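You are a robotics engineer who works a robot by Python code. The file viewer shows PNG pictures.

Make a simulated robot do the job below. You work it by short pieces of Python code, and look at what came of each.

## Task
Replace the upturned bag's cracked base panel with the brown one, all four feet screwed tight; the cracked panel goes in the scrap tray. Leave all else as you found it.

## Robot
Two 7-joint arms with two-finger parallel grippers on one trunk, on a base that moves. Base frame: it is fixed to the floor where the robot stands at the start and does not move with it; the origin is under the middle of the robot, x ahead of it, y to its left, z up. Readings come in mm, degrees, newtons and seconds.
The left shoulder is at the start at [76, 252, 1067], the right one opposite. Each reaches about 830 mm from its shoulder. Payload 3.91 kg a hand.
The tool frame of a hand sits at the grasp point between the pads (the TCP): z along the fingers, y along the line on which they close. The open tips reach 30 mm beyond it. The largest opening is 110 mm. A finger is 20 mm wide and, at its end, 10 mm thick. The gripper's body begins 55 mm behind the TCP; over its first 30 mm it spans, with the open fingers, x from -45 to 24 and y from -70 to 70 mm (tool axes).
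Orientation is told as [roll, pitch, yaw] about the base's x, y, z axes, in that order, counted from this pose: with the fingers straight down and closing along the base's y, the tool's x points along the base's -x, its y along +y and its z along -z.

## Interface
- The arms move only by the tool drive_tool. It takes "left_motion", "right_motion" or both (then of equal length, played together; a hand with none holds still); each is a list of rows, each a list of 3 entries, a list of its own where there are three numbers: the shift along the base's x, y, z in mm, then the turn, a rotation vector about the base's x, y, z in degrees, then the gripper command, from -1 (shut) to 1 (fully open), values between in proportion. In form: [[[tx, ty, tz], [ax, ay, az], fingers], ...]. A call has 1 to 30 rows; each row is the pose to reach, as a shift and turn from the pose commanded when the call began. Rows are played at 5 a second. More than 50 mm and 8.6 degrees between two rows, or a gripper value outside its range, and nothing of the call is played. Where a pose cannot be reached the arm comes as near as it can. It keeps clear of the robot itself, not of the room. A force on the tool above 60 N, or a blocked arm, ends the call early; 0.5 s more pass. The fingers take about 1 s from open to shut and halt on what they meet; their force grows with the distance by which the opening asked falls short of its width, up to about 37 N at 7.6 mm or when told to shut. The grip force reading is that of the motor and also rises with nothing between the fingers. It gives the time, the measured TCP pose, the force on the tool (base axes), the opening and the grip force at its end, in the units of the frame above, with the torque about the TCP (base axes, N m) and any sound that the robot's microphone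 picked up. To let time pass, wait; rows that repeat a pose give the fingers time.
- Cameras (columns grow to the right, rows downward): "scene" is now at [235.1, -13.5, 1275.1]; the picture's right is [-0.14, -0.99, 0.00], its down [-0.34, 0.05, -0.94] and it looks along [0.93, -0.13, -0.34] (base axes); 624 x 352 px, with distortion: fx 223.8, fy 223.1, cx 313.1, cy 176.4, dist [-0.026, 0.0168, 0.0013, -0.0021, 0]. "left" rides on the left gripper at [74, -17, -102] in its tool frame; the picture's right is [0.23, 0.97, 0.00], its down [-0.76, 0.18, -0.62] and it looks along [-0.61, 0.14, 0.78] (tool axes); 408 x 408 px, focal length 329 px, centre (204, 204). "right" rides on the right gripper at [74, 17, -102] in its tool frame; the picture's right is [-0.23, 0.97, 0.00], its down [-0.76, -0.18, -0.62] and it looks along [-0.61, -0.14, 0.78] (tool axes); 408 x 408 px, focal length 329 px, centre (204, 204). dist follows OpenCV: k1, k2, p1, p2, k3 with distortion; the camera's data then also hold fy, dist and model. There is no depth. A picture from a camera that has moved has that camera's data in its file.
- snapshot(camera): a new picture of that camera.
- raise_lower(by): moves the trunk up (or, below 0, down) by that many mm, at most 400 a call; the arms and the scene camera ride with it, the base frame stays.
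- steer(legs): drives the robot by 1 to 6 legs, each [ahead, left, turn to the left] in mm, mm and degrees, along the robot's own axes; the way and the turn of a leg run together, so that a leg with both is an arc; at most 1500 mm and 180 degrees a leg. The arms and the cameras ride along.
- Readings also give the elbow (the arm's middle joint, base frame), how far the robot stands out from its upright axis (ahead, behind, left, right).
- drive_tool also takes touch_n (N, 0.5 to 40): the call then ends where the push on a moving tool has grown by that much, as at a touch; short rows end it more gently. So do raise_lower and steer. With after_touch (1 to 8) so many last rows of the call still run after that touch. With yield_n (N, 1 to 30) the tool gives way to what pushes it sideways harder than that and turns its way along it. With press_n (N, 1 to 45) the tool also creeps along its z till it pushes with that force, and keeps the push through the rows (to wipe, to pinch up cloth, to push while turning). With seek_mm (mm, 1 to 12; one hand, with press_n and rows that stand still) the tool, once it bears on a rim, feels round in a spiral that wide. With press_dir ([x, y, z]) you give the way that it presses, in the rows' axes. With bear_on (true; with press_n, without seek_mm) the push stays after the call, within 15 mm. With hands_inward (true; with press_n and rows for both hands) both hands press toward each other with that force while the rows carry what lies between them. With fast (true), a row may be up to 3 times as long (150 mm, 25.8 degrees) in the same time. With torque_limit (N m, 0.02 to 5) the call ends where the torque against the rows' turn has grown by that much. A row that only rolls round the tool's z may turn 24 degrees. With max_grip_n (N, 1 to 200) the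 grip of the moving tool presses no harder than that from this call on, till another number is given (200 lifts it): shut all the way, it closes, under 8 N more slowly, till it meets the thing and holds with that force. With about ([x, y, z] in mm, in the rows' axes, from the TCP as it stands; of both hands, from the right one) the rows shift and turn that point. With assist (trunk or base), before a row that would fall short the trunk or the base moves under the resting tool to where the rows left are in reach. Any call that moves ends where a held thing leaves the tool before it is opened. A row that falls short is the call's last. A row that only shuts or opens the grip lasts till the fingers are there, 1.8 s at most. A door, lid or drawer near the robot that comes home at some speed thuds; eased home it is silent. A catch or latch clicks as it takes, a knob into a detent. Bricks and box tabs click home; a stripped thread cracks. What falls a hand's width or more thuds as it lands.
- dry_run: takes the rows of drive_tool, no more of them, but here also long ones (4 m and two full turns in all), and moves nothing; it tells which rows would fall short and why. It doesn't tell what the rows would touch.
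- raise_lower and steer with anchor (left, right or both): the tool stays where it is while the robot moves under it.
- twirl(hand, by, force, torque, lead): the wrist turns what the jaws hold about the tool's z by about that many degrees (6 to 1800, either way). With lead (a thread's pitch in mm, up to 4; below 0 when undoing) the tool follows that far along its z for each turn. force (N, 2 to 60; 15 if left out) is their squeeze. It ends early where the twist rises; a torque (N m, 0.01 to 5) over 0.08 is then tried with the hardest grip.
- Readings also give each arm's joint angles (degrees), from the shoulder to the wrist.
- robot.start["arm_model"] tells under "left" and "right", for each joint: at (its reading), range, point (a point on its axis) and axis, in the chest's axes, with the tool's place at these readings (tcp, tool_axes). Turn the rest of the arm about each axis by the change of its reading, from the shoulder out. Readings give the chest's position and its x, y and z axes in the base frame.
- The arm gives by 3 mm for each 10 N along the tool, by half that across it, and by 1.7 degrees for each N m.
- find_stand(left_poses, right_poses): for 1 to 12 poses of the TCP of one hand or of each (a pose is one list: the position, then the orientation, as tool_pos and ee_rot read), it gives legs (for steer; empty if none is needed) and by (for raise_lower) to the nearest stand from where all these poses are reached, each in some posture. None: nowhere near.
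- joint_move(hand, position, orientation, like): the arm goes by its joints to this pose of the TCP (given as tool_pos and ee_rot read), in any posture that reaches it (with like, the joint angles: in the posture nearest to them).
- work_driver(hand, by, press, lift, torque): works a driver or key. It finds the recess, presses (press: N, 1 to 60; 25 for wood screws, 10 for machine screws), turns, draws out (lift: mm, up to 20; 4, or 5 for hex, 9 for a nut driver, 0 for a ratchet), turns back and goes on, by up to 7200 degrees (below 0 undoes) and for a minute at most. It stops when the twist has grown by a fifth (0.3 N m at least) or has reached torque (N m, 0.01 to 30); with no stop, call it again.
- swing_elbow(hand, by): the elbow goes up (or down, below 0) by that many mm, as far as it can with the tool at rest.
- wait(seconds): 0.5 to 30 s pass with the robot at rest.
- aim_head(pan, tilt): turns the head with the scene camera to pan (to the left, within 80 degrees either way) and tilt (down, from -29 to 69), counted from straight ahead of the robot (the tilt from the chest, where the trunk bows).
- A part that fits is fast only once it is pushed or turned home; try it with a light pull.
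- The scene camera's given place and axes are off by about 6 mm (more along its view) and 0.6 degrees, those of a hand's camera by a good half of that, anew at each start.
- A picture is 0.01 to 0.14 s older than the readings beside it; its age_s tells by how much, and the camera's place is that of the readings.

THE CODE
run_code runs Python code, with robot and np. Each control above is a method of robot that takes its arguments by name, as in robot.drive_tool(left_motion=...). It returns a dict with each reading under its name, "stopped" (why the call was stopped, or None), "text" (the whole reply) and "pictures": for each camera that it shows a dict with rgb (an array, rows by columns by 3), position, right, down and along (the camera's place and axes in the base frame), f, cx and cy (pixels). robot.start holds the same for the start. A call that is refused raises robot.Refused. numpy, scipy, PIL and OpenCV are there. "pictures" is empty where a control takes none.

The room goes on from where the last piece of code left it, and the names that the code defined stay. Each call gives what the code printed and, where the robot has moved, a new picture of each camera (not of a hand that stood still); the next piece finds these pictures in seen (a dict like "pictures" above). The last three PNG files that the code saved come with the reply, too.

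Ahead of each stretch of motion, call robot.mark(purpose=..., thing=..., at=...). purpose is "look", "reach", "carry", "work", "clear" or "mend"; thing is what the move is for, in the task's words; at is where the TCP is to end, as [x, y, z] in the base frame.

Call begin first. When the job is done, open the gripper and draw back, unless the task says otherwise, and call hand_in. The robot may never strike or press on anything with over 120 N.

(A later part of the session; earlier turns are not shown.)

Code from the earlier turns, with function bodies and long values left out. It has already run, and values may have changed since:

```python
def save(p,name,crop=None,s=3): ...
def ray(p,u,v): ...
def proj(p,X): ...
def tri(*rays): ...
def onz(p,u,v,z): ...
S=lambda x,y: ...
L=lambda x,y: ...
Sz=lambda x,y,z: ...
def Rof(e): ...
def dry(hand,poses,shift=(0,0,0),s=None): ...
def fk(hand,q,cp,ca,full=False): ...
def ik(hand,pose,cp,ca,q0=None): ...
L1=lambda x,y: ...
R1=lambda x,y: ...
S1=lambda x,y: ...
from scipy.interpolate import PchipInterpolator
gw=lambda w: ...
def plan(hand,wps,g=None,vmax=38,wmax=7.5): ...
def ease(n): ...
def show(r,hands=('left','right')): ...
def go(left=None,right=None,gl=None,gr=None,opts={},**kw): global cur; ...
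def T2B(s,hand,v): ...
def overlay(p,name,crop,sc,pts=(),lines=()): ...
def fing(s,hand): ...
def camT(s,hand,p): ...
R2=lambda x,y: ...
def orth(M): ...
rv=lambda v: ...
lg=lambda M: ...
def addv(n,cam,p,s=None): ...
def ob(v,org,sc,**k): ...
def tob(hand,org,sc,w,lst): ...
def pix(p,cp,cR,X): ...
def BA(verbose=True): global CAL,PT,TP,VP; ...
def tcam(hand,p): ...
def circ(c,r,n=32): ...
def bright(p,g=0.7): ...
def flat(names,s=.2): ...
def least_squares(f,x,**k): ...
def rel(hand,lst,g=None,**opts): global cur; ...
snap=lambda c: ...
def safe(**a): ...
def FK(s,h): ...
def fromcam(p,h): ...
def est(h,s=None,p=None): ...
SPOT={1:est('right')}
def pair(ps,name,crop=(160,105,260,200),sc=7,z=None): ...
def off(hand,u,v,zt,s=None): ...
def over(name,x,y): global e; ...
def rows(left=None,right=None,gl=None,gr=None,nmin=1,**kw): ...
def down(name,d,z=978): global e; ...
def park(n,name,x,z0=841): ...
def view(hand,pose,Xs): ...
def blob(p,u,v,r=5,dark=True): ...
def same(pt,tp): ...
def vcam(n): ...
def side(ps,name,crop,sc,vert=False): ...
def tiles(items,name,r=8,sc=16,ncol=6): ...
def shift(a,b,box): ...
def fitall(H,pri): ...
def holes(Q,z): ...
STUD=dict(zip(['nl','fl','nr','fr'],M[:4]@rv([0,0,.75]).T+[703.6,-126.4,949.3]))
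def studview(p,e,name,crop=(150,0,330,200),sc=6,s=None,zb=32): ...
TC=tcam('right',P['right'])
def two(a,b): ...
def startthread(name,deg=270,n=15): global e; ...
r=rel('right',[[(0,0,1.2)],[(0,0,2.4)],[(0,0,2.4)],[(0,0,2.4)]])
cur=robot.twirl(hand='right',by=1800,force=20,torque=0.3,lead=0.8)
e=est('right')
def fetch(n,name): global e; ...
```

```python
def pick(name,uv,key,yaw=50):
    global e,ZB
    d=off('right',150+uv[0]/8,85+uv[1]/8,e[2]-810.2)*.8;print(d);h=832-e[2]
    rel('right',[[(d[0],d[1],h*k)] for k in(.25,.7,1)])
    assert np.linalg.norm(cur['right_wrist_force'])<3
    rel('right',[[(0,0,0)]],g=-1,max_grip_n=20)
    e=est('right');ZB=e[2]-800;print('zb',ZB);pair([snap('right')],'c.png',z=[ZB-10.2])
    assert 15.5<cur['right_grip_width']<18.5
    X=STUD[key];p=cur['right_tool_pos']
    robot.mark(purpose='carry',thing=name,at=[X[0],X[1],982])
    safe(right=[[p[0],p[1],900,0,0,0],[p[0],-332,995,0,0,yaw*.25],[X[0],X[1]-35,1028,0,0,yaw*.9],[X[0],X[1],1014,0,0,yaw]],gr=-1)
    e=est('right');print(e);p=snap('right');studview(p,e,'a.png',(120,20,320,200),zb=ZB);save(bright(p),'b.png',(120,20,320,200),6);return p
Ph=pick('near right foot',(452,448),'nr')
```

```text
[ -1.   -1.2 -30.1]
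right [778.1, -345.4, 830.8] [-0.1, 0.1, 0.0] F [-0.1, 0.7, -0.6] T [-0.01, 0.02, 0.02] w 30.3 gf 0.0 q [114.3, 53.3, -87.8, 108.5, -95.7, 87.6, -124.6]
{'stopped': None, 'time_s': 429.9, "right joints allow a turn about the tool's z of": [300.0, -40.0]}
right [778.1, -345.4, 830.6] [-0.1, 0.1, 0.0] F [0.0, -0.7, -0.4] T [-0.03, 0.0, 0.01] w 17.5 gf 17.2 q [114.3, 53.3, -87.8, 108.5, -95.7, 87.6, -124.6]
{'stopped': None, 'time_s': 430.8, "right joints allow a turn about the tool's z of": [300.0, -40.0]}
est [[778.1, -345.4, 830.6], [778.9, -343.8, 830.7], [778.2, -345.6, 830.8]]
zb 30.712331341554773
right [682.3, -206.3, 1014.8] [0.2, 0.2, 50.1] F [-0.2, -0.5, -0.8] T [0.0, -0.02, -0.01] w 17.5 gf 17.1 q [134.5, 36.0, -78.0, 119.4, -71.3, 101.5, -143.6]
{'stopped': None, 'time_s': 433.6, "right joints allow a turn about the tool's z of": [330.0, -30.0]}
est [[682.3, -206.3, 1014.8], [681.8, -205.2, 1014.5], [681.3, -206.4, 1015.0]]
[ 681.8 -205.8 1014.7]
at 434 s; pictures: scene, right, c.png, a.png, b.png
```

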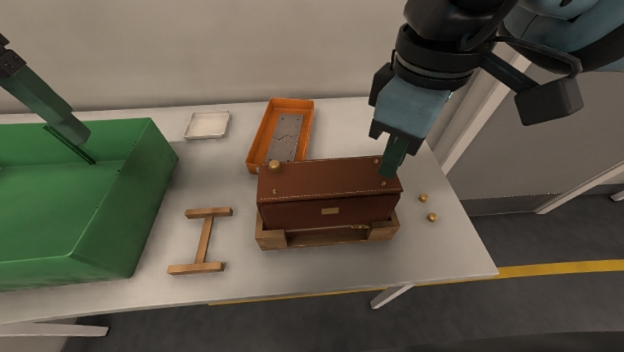

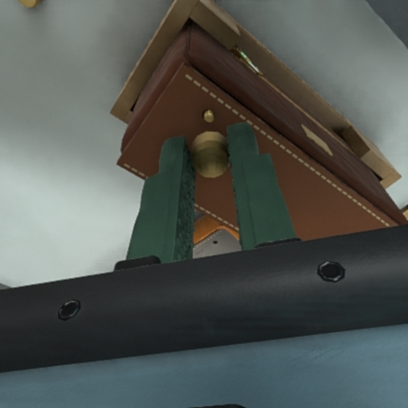

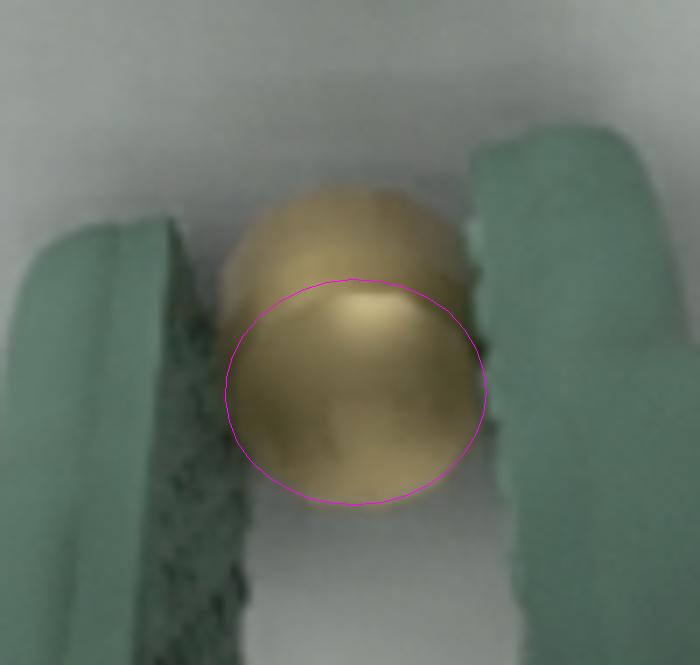

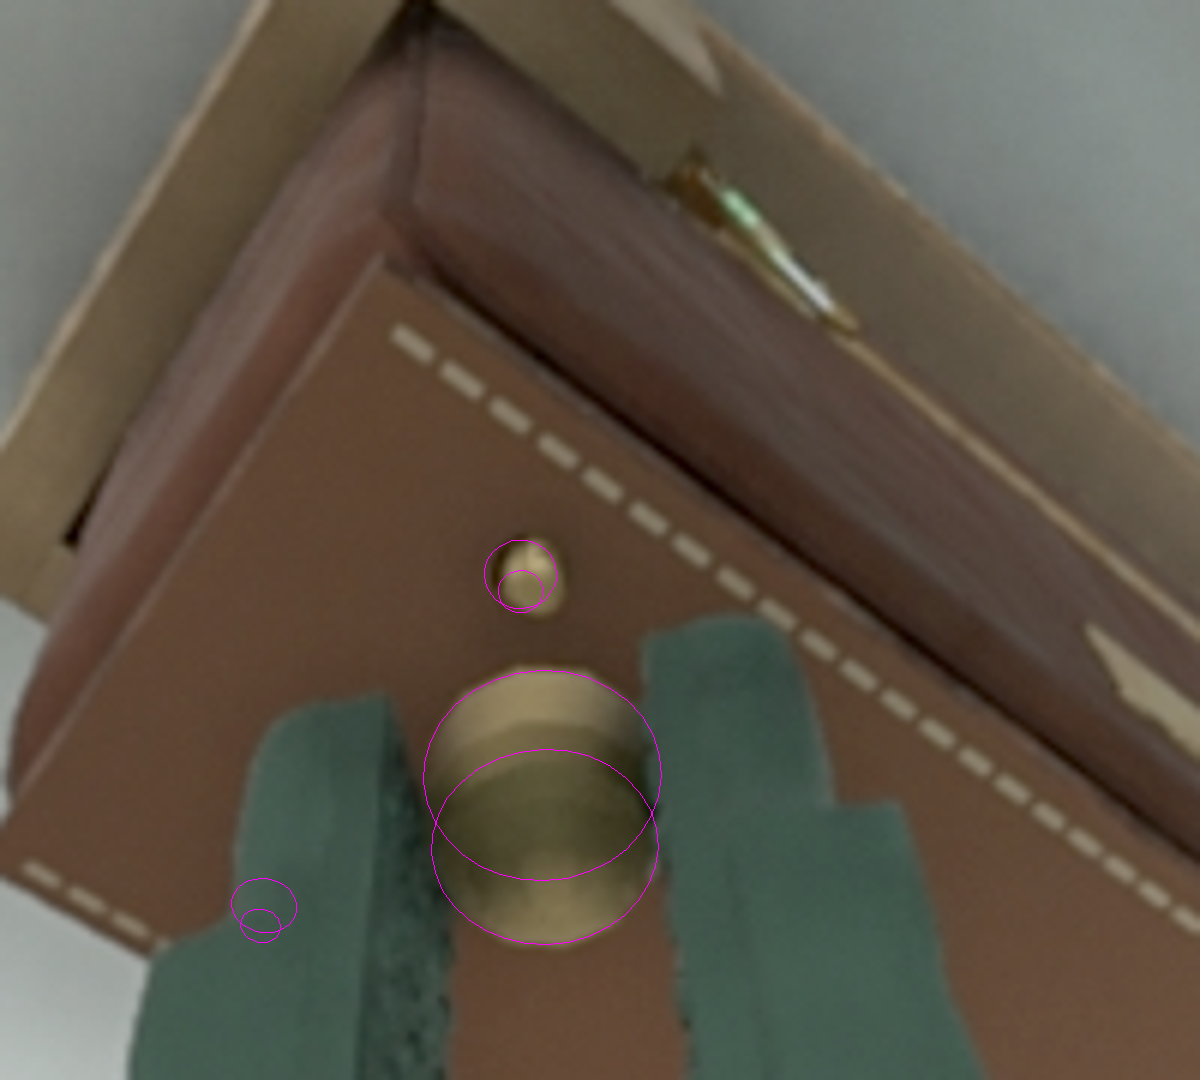

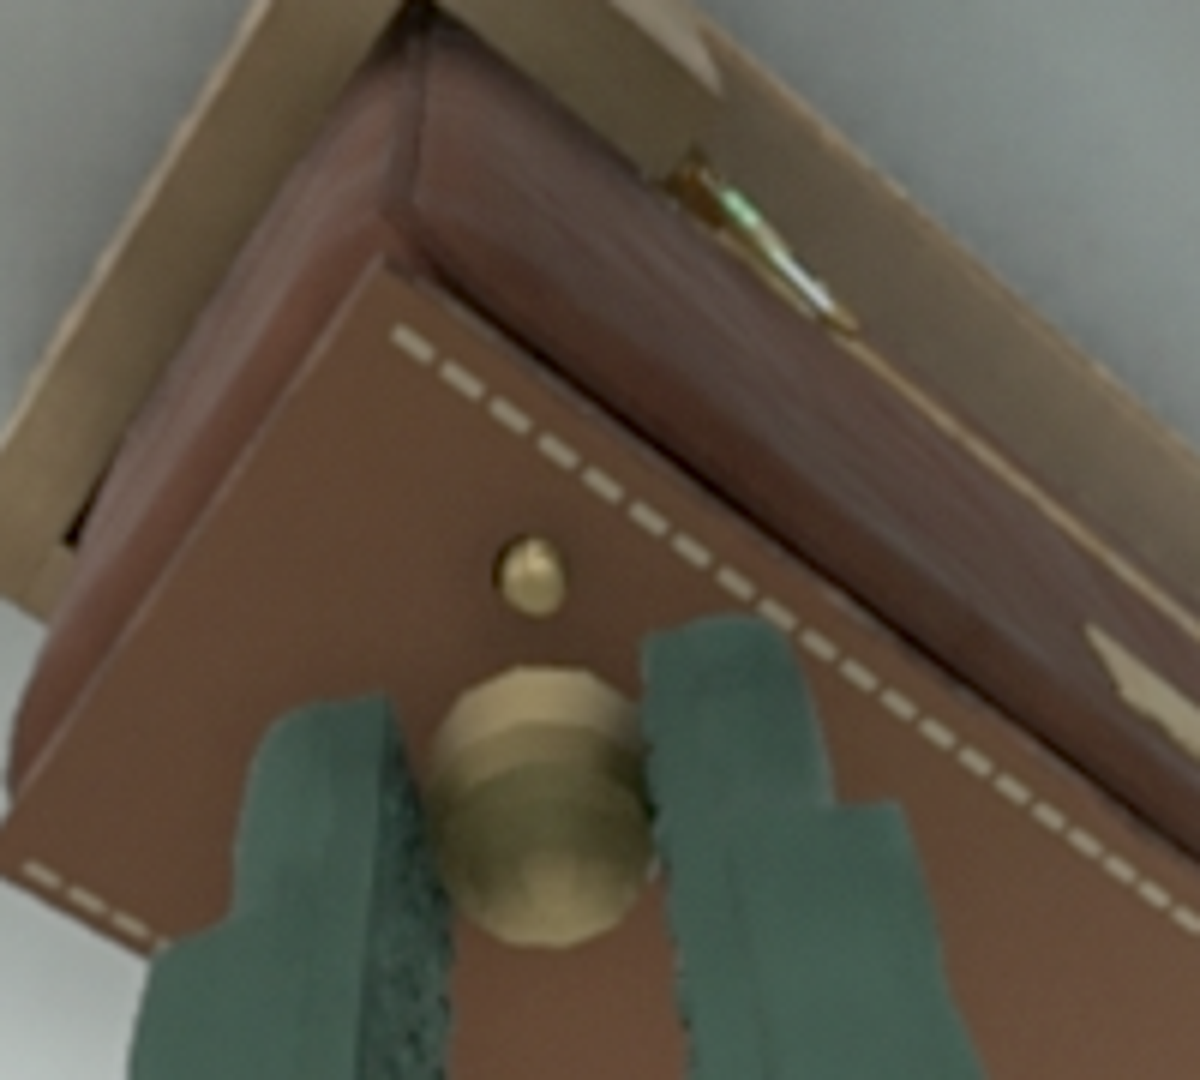

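```python
def seton(uv,fx=0):
    global e
    X=onz(TC,120+uv[0]/6,20+uv[1]/6,e[2]-949.8);d=Rof(cur['right_ee_rot'])@(X-[fx,0,0]);print('stud in tool',X,d)
    h=949.5+ZB+3.5-e[2]
    rel('right',[[(d[0]*.8,d[1]*.8,h*k)] for k in(.27,.65,.9,1)])
    r=rel('right',[[(0,0,-z)] for z in np.arange(1,10,1.)],touch_n=2.5)
    e=est('right');print(e,'foot bottom',e[2]-ZB);p=snap('right');studview(p,e,'a.png',(120,20,320,200),zb=ZB);return p
eh=e.copy();Pl=seton((540,595))
```

```text
stud in tool [-0.6  0.3 64.9] [ -0.1   0.6 -64.9]
right [681.7, -207.4, 982.6] [0.1, 0.0, 50.1] F [0.1, 0.9, 0.0] T [0.0, 0.01, 0.02] w 17.5 gf 17.1 q [131.0, 36.9, -79.7, 121.8, -75.4, 99.3, -143.1]
{'stopped': None, 'time_s': 434.7, "right joints allow a turn about the tool's z of": [330.0, -30.0]}
right [681.9, -206.9, 981.0] [0.1, 0.0, 50.1] F [-0.3, -0.6, 0.2] T [-0.01, -0.01, -0.03] w 17.5 gf 17.6 q [130.8, 36.9, -79.8, 121.9, -75.7, 99.2, -143.0]
{'stopped': "stopped in row 4 (right hand): the force on the tool changed by as much as was asked; the commanded pose now lies on the row's line, as far along as the tool got", 'time_s': 435.9, "right joints allow a turn about the tool's z of": [330.0, -30.0], 'stopped in row 4 (right hand)': "the force on the tool changed by as much as was asked; the commanded pose now lies on the row's line, as far along as the tool got"}
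est [[681.9, -206.9, 981.0], [681.9, -206.3, 981.3], [680.9, -206.3, 981.4]]
[ 681.7 -206.4  981.2] foot bottom 950.5322758589205
at 436 s; pictures: scene, right, a.png
```

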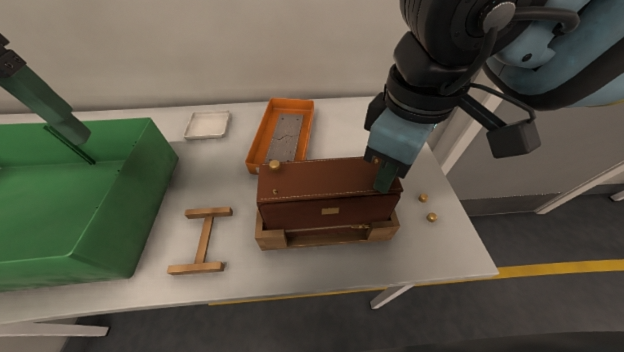

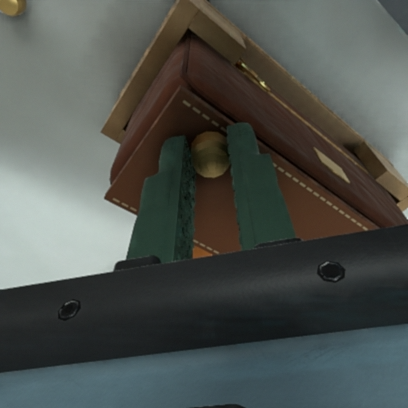

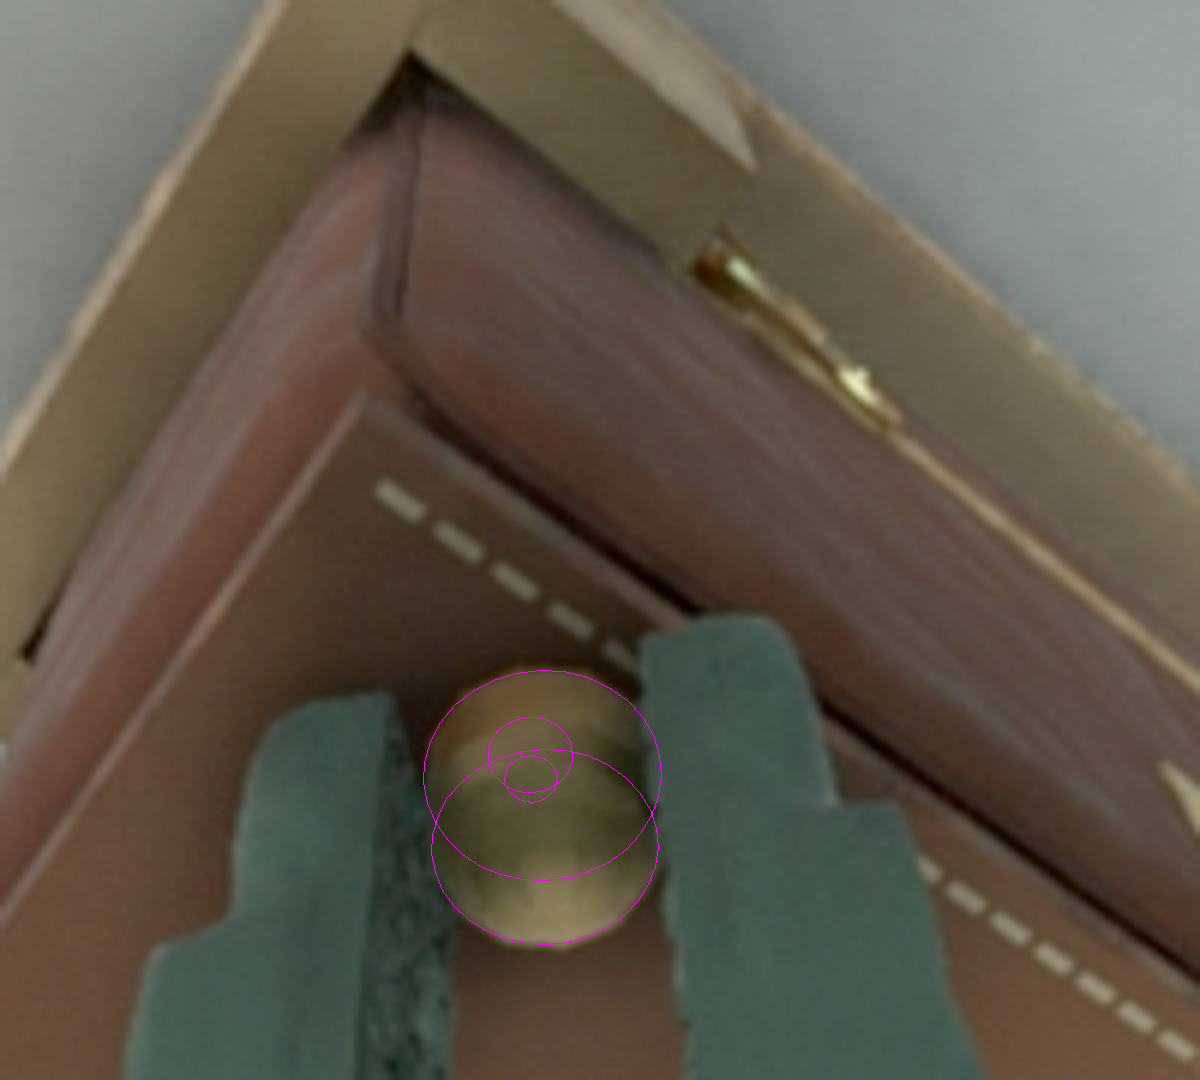

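```python
T6=lambda uv,z:onz(TC,120+uv[0]/6,20+uv[1]/6,z)
X=T6((540,595),eh[2]-949.8)-T6((412,344),eh[2]-945.6)+T6((400,501),e[2]-945.6);print('stud now',X)
assert np.linalg.norm(X[:2])<1.7
def pull():
    global e
    r=rel('right',[[(0,0,1.2)],[(0,0,2.4)],[(0,0,2.4)],[(0,0,2.4)]]);print('mean',r.get('right_mean force'));e=est('right');print(e);return r['right_mean force'][2]
r=startthread('near right foot');F=pull()
```

```text
stud now [-1.1  0.5 31.4]
every row is in reach
right [680.7, -207.4, 980.5] [-0.3, 0.0, 139.9] F [1.0, 0.0, 4.8] T [0.05, -0.04, -0.01] w 17.5 gf 17.0 q [143.5, 37.5, -94.0, 122.1, -70.9, 88.6, 124.1]
{'stopped': None, 'time_s': 439.5, "right joints allow a turn about the tool's z of": [50.0, -300.0]}
est [[680.7, -207.4, 980.5], [681.6, -205.8, 980.9], [681.9, -208.3, 980.7]]
[ 681.5 -206.8  980.8]
right [680.3, -207.3, 980.6] [-0.1, -0.1, 140.0] F [0.3, 0.9, -2.8] T [0.07, 0.0, 0.0] w 17.5 gf 17.3 q [143.5, 37.5, -94.0, 122.2, -70.8, 88.7, 123.9]
{'stopped': None, 'time_s': 440.4, "right joints allow a turn about the tool's z of": [50.0, -300.0]}
mean [0.78, 0.65, -2.53]
est [[680.3, -207.3, 980.6], [681.0, -206.1, 980.5], [679.1, -207.4, 981.5]]
[ 680.4 -206.7  980.8]
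at 440 s; pictures: scene, right, a.png
```

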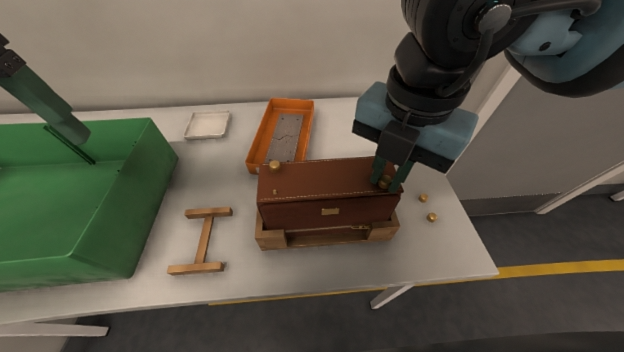

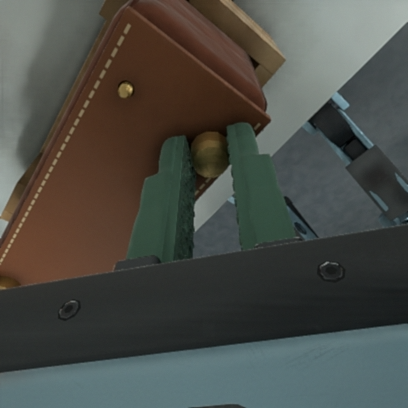

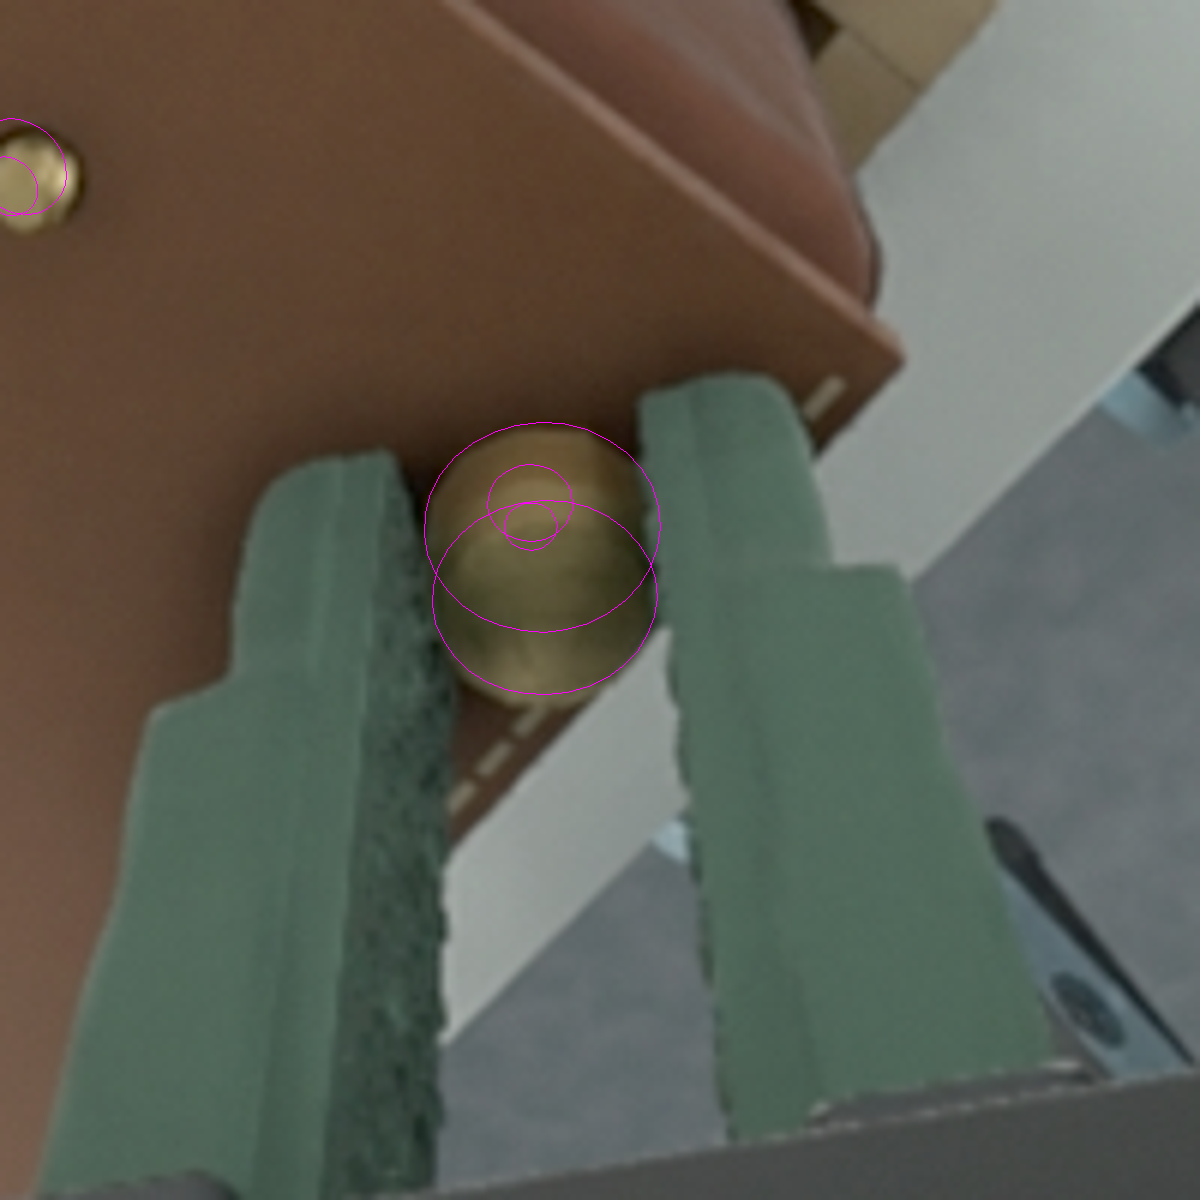

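```python
def tighten():
    global cur,e
    tot=0
    for i in range(2):
        cur=robot.twirl(hand='right',by=1800 if i==0 else 720,force=20,torque=0.3,lead=0.8);show(cur,['right']);tot+=cur['fingers rolled']
        if cur['stopped']:break
    print('total',tot);e=est('right');print(e);studview(snap('right'),e,'a.png',(120,60,320,260),zb=e[2]-945.6)
rel('right',[[(0,0,-1.0)]])
tighten()
```

```text
right [680.4, -207.3, 980.5] [-0.1, 0.0, 140.1] F [0.8, 0.0, 0.3] T [-0.01, 0.04, 0.0] w 17.5 gf 17.8 q [143.5, 37.5, -94.0, 122.1, -70.8, 88.7, 123.9]
{'stopped': None, 'time_s': 440.7, "right joints allow a turn about the tool's z of": [50.0, -300.0]}
right [680.1, -207.3, 978.3] [-0.3, 0.2, -176.9] F [0.1, 0.2, -0.6] T [-0.01, 0.01, 0.03] w 28.1 gf 0.0 q [114.8, 32.5, -62.2, 122.4, -82.1, 113.1, 87.1]
{'stopped': 'it turns too hard, or the strokes slip, at about 0.24 N m', 'time_s': 499.9, 'fingers rolled': 1255.0, 'strokes': 10}
total 1255.0
est [[680.1, -207.3, 978.3], [680.2, -205.1, 979.0], [680.7, -207.1, 979.7]]
[ 680.3 -206.2  979. ]
at 500 s; pictures: scene, right, a.png
```

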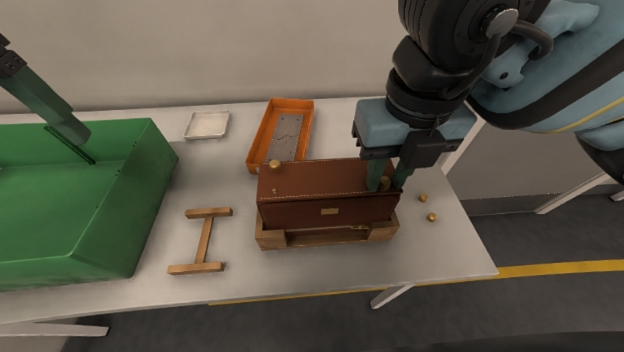

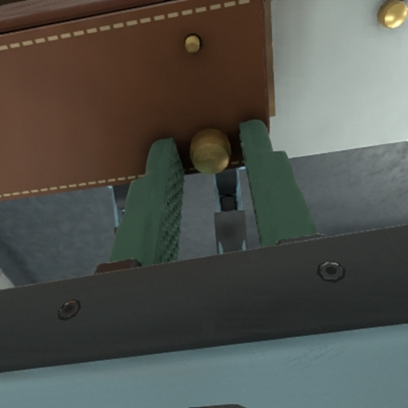

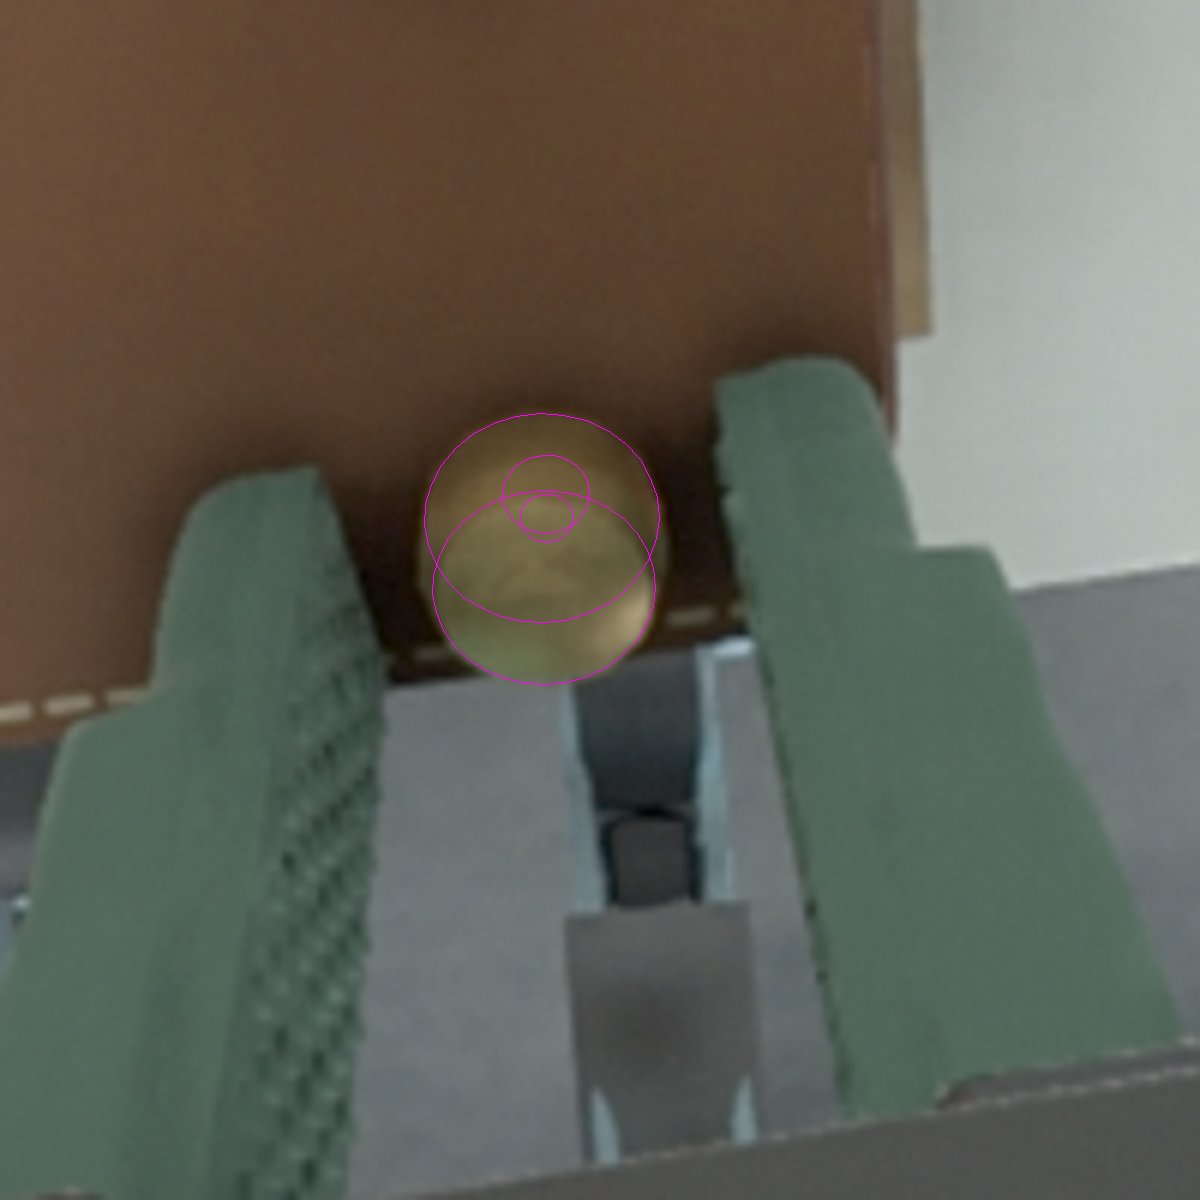

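```python
def fetch(n,name):
    global e
    p=cur['right_tool_pos'];y=cur['right_ee_rot'][2];X=SPOT[n]
    if y>70:y-=360
    robot.mark(purpose='reach',thing=name,at=[X[0],X[1],832])
    y1=min(y+160,-10)
    safe(right=[[p[0],p[1],p[2]+22,0,0,y+2],[X[0],-335,1010,0,0,y1]],gr=gw(30),wmax=8)
    safe(right=[[X[0],X[1],930,0,0,0],[X[0],X[1],847,0,0,0]],gr=gw(30))
    e=est('right');print(e);pair([snap('right')],'b.png',(150,85,270,200),8,z=[e[2]-810.2])
fetch(3,'near left foot')
```

```text
Traceback (most recent call last):
  File "code64", line 11, in <module>
    fetch(3,'near left foot')
    ~~~~~^^^^^^^^^^^^^^^^^^^^
  File "code64", line 8, in fetch
    safe(right=[[p[0],p[1],p[2]+22,0,0,y+2],[X[0],-335,1010,0,0,y1]],gr=gw(30),wmax=8)
    ~~~~^^^^^^^^^^^^^^^^^^^^^^^^^^^^^^^^^^^^^^^^^^^^^^^^^^^^^^^^^^^^^^^^^^^^^^^^^^^^^^
  File "code26", line 3, in safe
    t=robot.dry_run(**rows(**{k:v for k,v in a.items() if k!='opts'}))['text']
      ~~~~~~~~~~~~~^^^^^^^^^^^^^^^^^^^^^^^^^^^^^^^^^^^^^^^^^^^^^^^^^^^
Refused: the rows must be a list of 1 to 30 entries
at 500 s; pictures: none, as the robot has not moved
```

```python
def fetch(n,name):
    global e
    p=np.array(cur['right_tool_pos']);o=cur['right_ee_rot'];y=o[2];X=SPOT[n]
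    if y>70:y-=360
    k=int(np.ceil(-y/8.3));N=max(k,8)+6;assert N<=30
    f=PchipInterpolator([0,2,N-6,N-3,N-1,N],[p,p+[0,0,24],[X[0],-335,1005],[X[0],X[1],920],[X[0],X[1],860],[X[0],X[1],847]])
    m=[[(f(i)-p).tolist(),[0,0,float(-y*np.clip((i-1)/k,0,1))],gw(30)] for i in range(1,N+1)]
    t=robot.dry_run(right_motion=m)['text'];assert 'every row' in t,t
    robot.mark(purpose='reach',thing=name,at=[X[0],X[1],832])
    rel('right',m)
    e=est('right');print(e);pair([snap('right')],'b.png',(150,85,270,200),8,z=[e[2]-810.2])
fetch(3,'near left foot')
```

```text
right [688.4, -343.0, 849.7] [-0.3, 0.1, 0.0] F [0.0, -0.5, 0.3] T [0.02, -0.01, 0.01] w 31.3 gf 0.0 q [114.4, 62.0, -86.4, 128.3, -94.8, 90.0, -113.6]
{'stopped': None, 'time_s': 506.0, "right joints allow a turn about the tool's z of": [280.0, -50.0]}
est [[688.4, -343.0, 849.7], [689.1, -341.7, 849.0], [688.3, -343.1, 849.2]]
[ 688.7 -342.4  849.2]
at 506 s; pictures: scene, right, b.png
```

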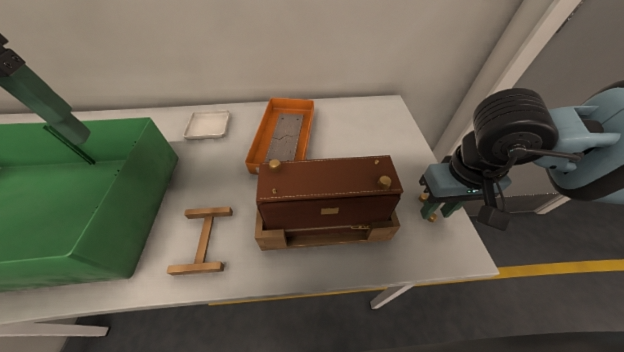

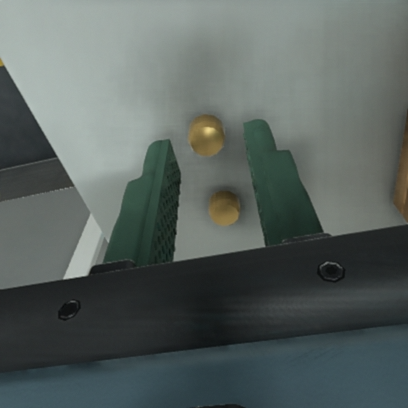

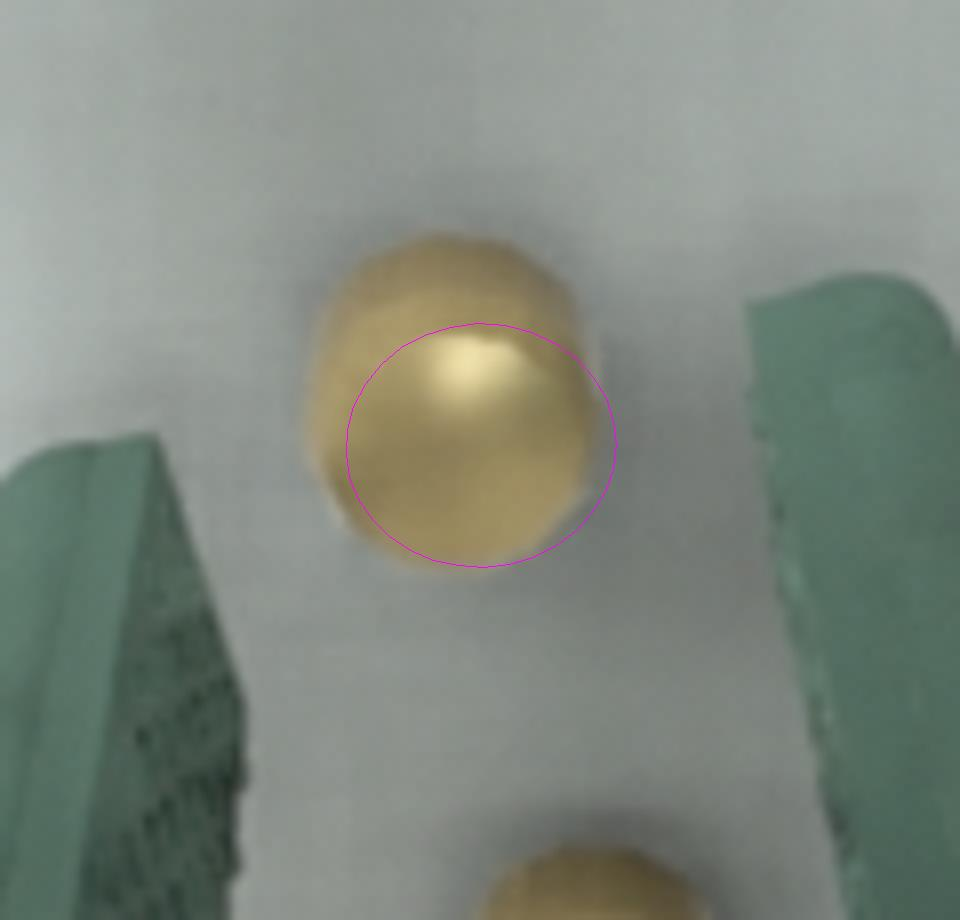

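```python
def pick(name,uv,key,yaw=50):
    global e,ZB
    d=off('right',150+uv[0]/8,85+uv[1]/8,e[2]-810.2)*.8;print(d);h=832.7-e[2]
    rel('right',[[(d[0],d[1],h*k)] for k in(.25,.7,1)])
    assert np.linalg.norm(cur['right_wrist_force'])<3
    rel('right',[[(0,0,0)]],g=-1,max_grip_n=20)
    e=est('right');ZB=e[2]-800;print('zb',ZB);pair([snap('right')],'c.png',z=[ZB-10.2])
    assert 15.5<cur['right_grip_width']<18.5
    X=STUD[key];p=cur['right_tool_pos']
    robot.mark(purpose='carry',thing=name,at=[X[0],X[1],982])
    safe(right=[[p[0],p[1],900,0,0,0],[p[0],-332,1000,0,0,yaw*.25],[X[0],X[1]-35,1028,0,0,yaw*.9],[X[0],X[1],1014,0,0,yaw]],gr=-1)
    e=est('right');print(e);p=snap('right');studview(p,e,'a.png',(120,20,320,200),zb=ZB);save(bright(p),'b.png',(120,20,320,200),6);return p
Ph=pick('near left foot',(455,452),'nl',60)
```

```text
[ -0.2  -1.4 -31.2]
right [689.3, -343.3, 831.7] [-0.3, 0.1, 0.0] F [1.1, -0.3, -0.3] T [-0.02, 0.02, -0.03] w 31.3 gf 0.1 q [112.4, 62.0, -87.4, 127.8, -97.2, 88.3, -114.0]
{'stopped': None, 'time_s': 507.1, "right joints allow a turn about the tool's z of": [280.0, -50.0]}
right [689.3, -343.7, 831.7] [-0.3, 0.1, 0.0] F [-0.2, 0.7, -0.1] T [0.02, -0.03, 0.02] w 17.1 gf 18.0 q [112.3, 62.1, -87.4, 127.8, -97.3, 88.3, -114.1]
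{'stopped': None, 'time_s': 508.2, "right joints allow a turn about the tool's z of": [280.0, -50.0]}
est [[689.3, -343.7, 831.7], [689.5, -343.5, 831.6], [688.6, -345.4, 832.3]]
zb 31.78729776843977
right [680.2, -46.6, 1014.4] [0.2, -0.2, 59.8] F [0.4, 0.0, 0.2] T [0.01, -0.01, 0.02] w 17.0 gf 17.8 q [134.9, 8.5, -79.4, 101.4, -74.8, 99.2, -144.3]
{'stopped': None, 'time_s': 511.5, "right joints allow a turn about the tool's z of": [330.0, -30.0]}
est [[680.2, -46.6, 1014.4], [680.1, -46.3, 1013.7], [680.6, -47.7, 1014.3]]
[ 680.3  -46.7 1014. ]
at 511 s; pictures: scene, right, c.png, a.png, b.png
```

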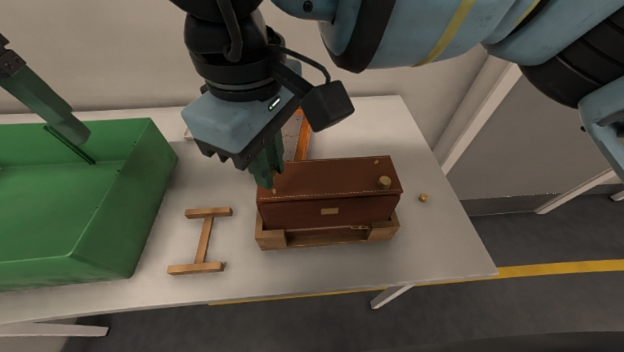

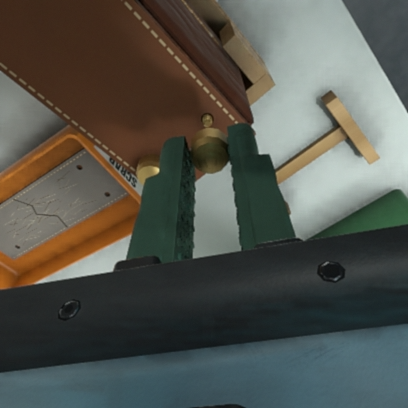

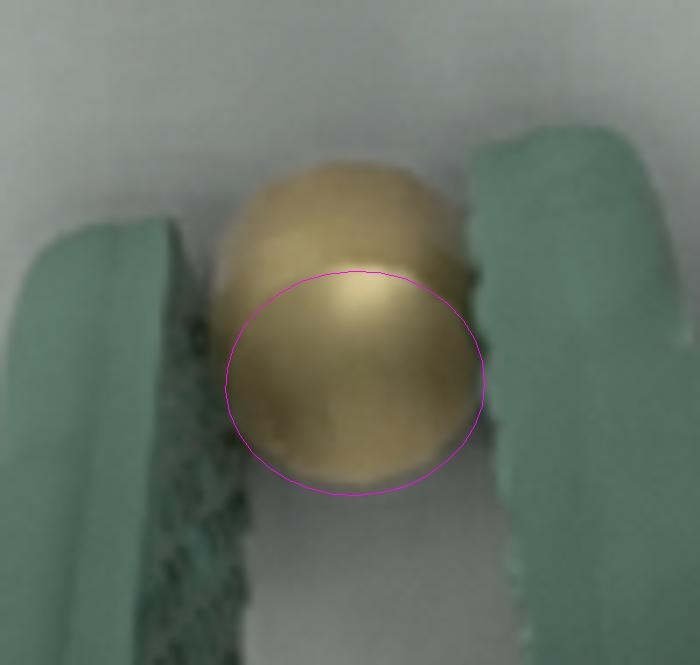

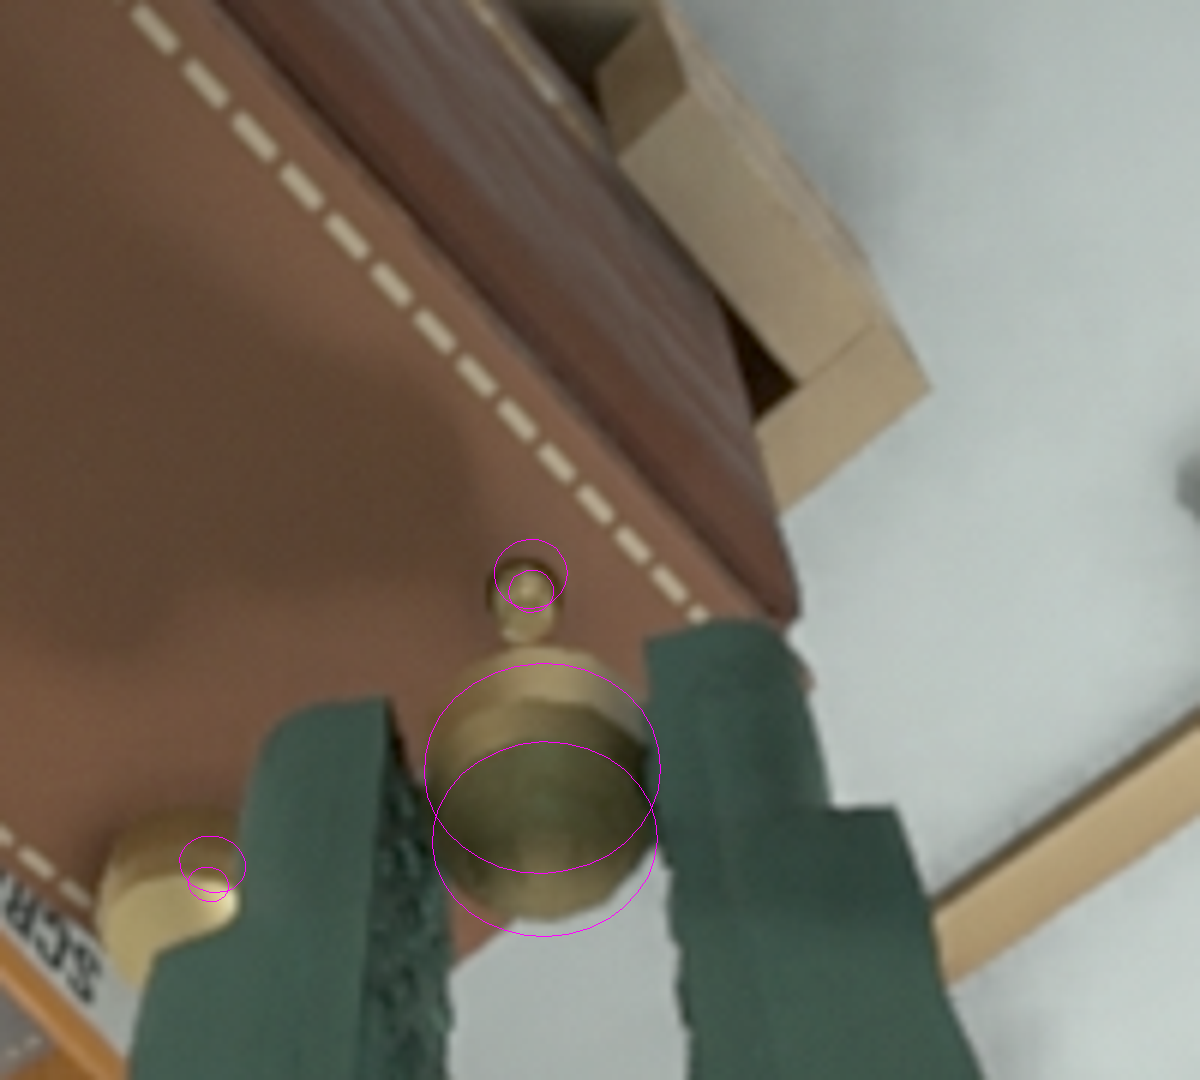

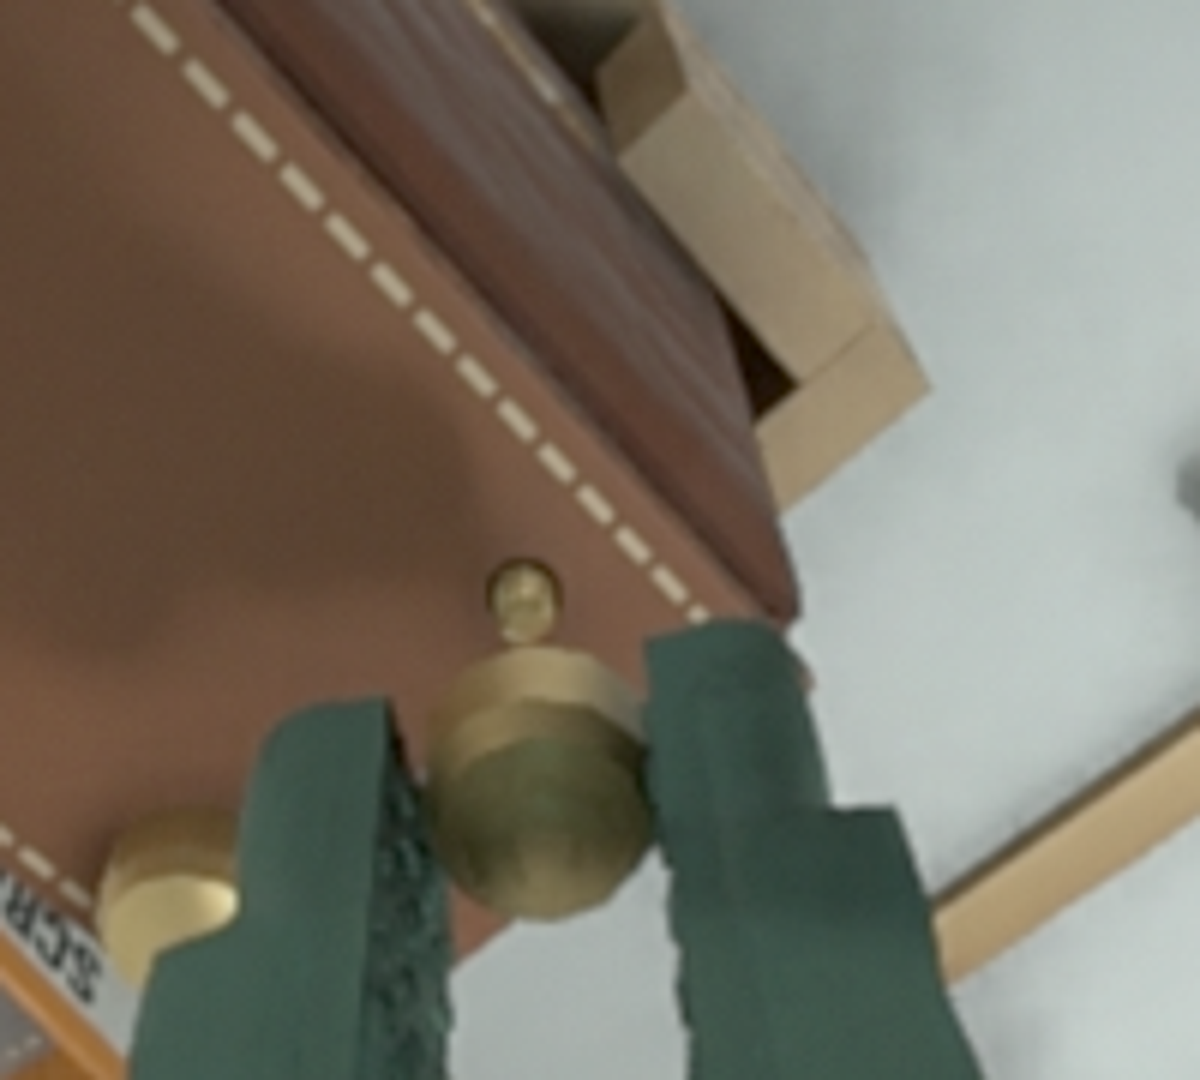

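```python
eh=e.copy();Pl=seton((526,622),fx=.8)
```

```text
stud in tool [-2.5 -1.5 64.2] [  2.9   2.4 -64.2]
right [682.8, -46.6, 984.4] [0.2, -0.2, 59.8] F [0.4, -0.8, -0.4] T [-0.04, 0.01, -0.01] w 17.0 gf 17.7 q [132.2, 8.6, -81.4, 102.5, -77.8, 97.2, -144.1]
{'stopped': None, 'time_s': 512.5, "right joints allow a turn about the tool's z of": [330.0, -30.0]}
right [682.9, -44.7, 981.8] [0.1, -0.2, 59.8] F [-0.2, 1.1, 0.3] T [0.03, -0.04, 0.0] w 17.0 gf 17.5 q [131.9, 8.6, -81.7, 102.8, -78.2, 97.0, -143.9]
{'stopped': "stopped in row 5 (right hand): the force on the tool changed by as much as was asked; the commanded pose now lies on the row's line, as far along as the tool got", 'time_s': 514.1, "right joints allow a turn about the tool's z of": [330.0, -30.0], 'stopped in row 5 (right hand)': "the force on the tool changed by as much as was asked; the commanded pose now lies on the row's line, as far along as the tool got"}
est [[682.9, -44.7, 981.8], [682.7, -44.4, 982.1], [682.2, -45.3, 982.7]]
[682.6 -44.7 982.2] foot bottom 950.3893000113707
at 514 s; pictures: scene, right, a.png
```

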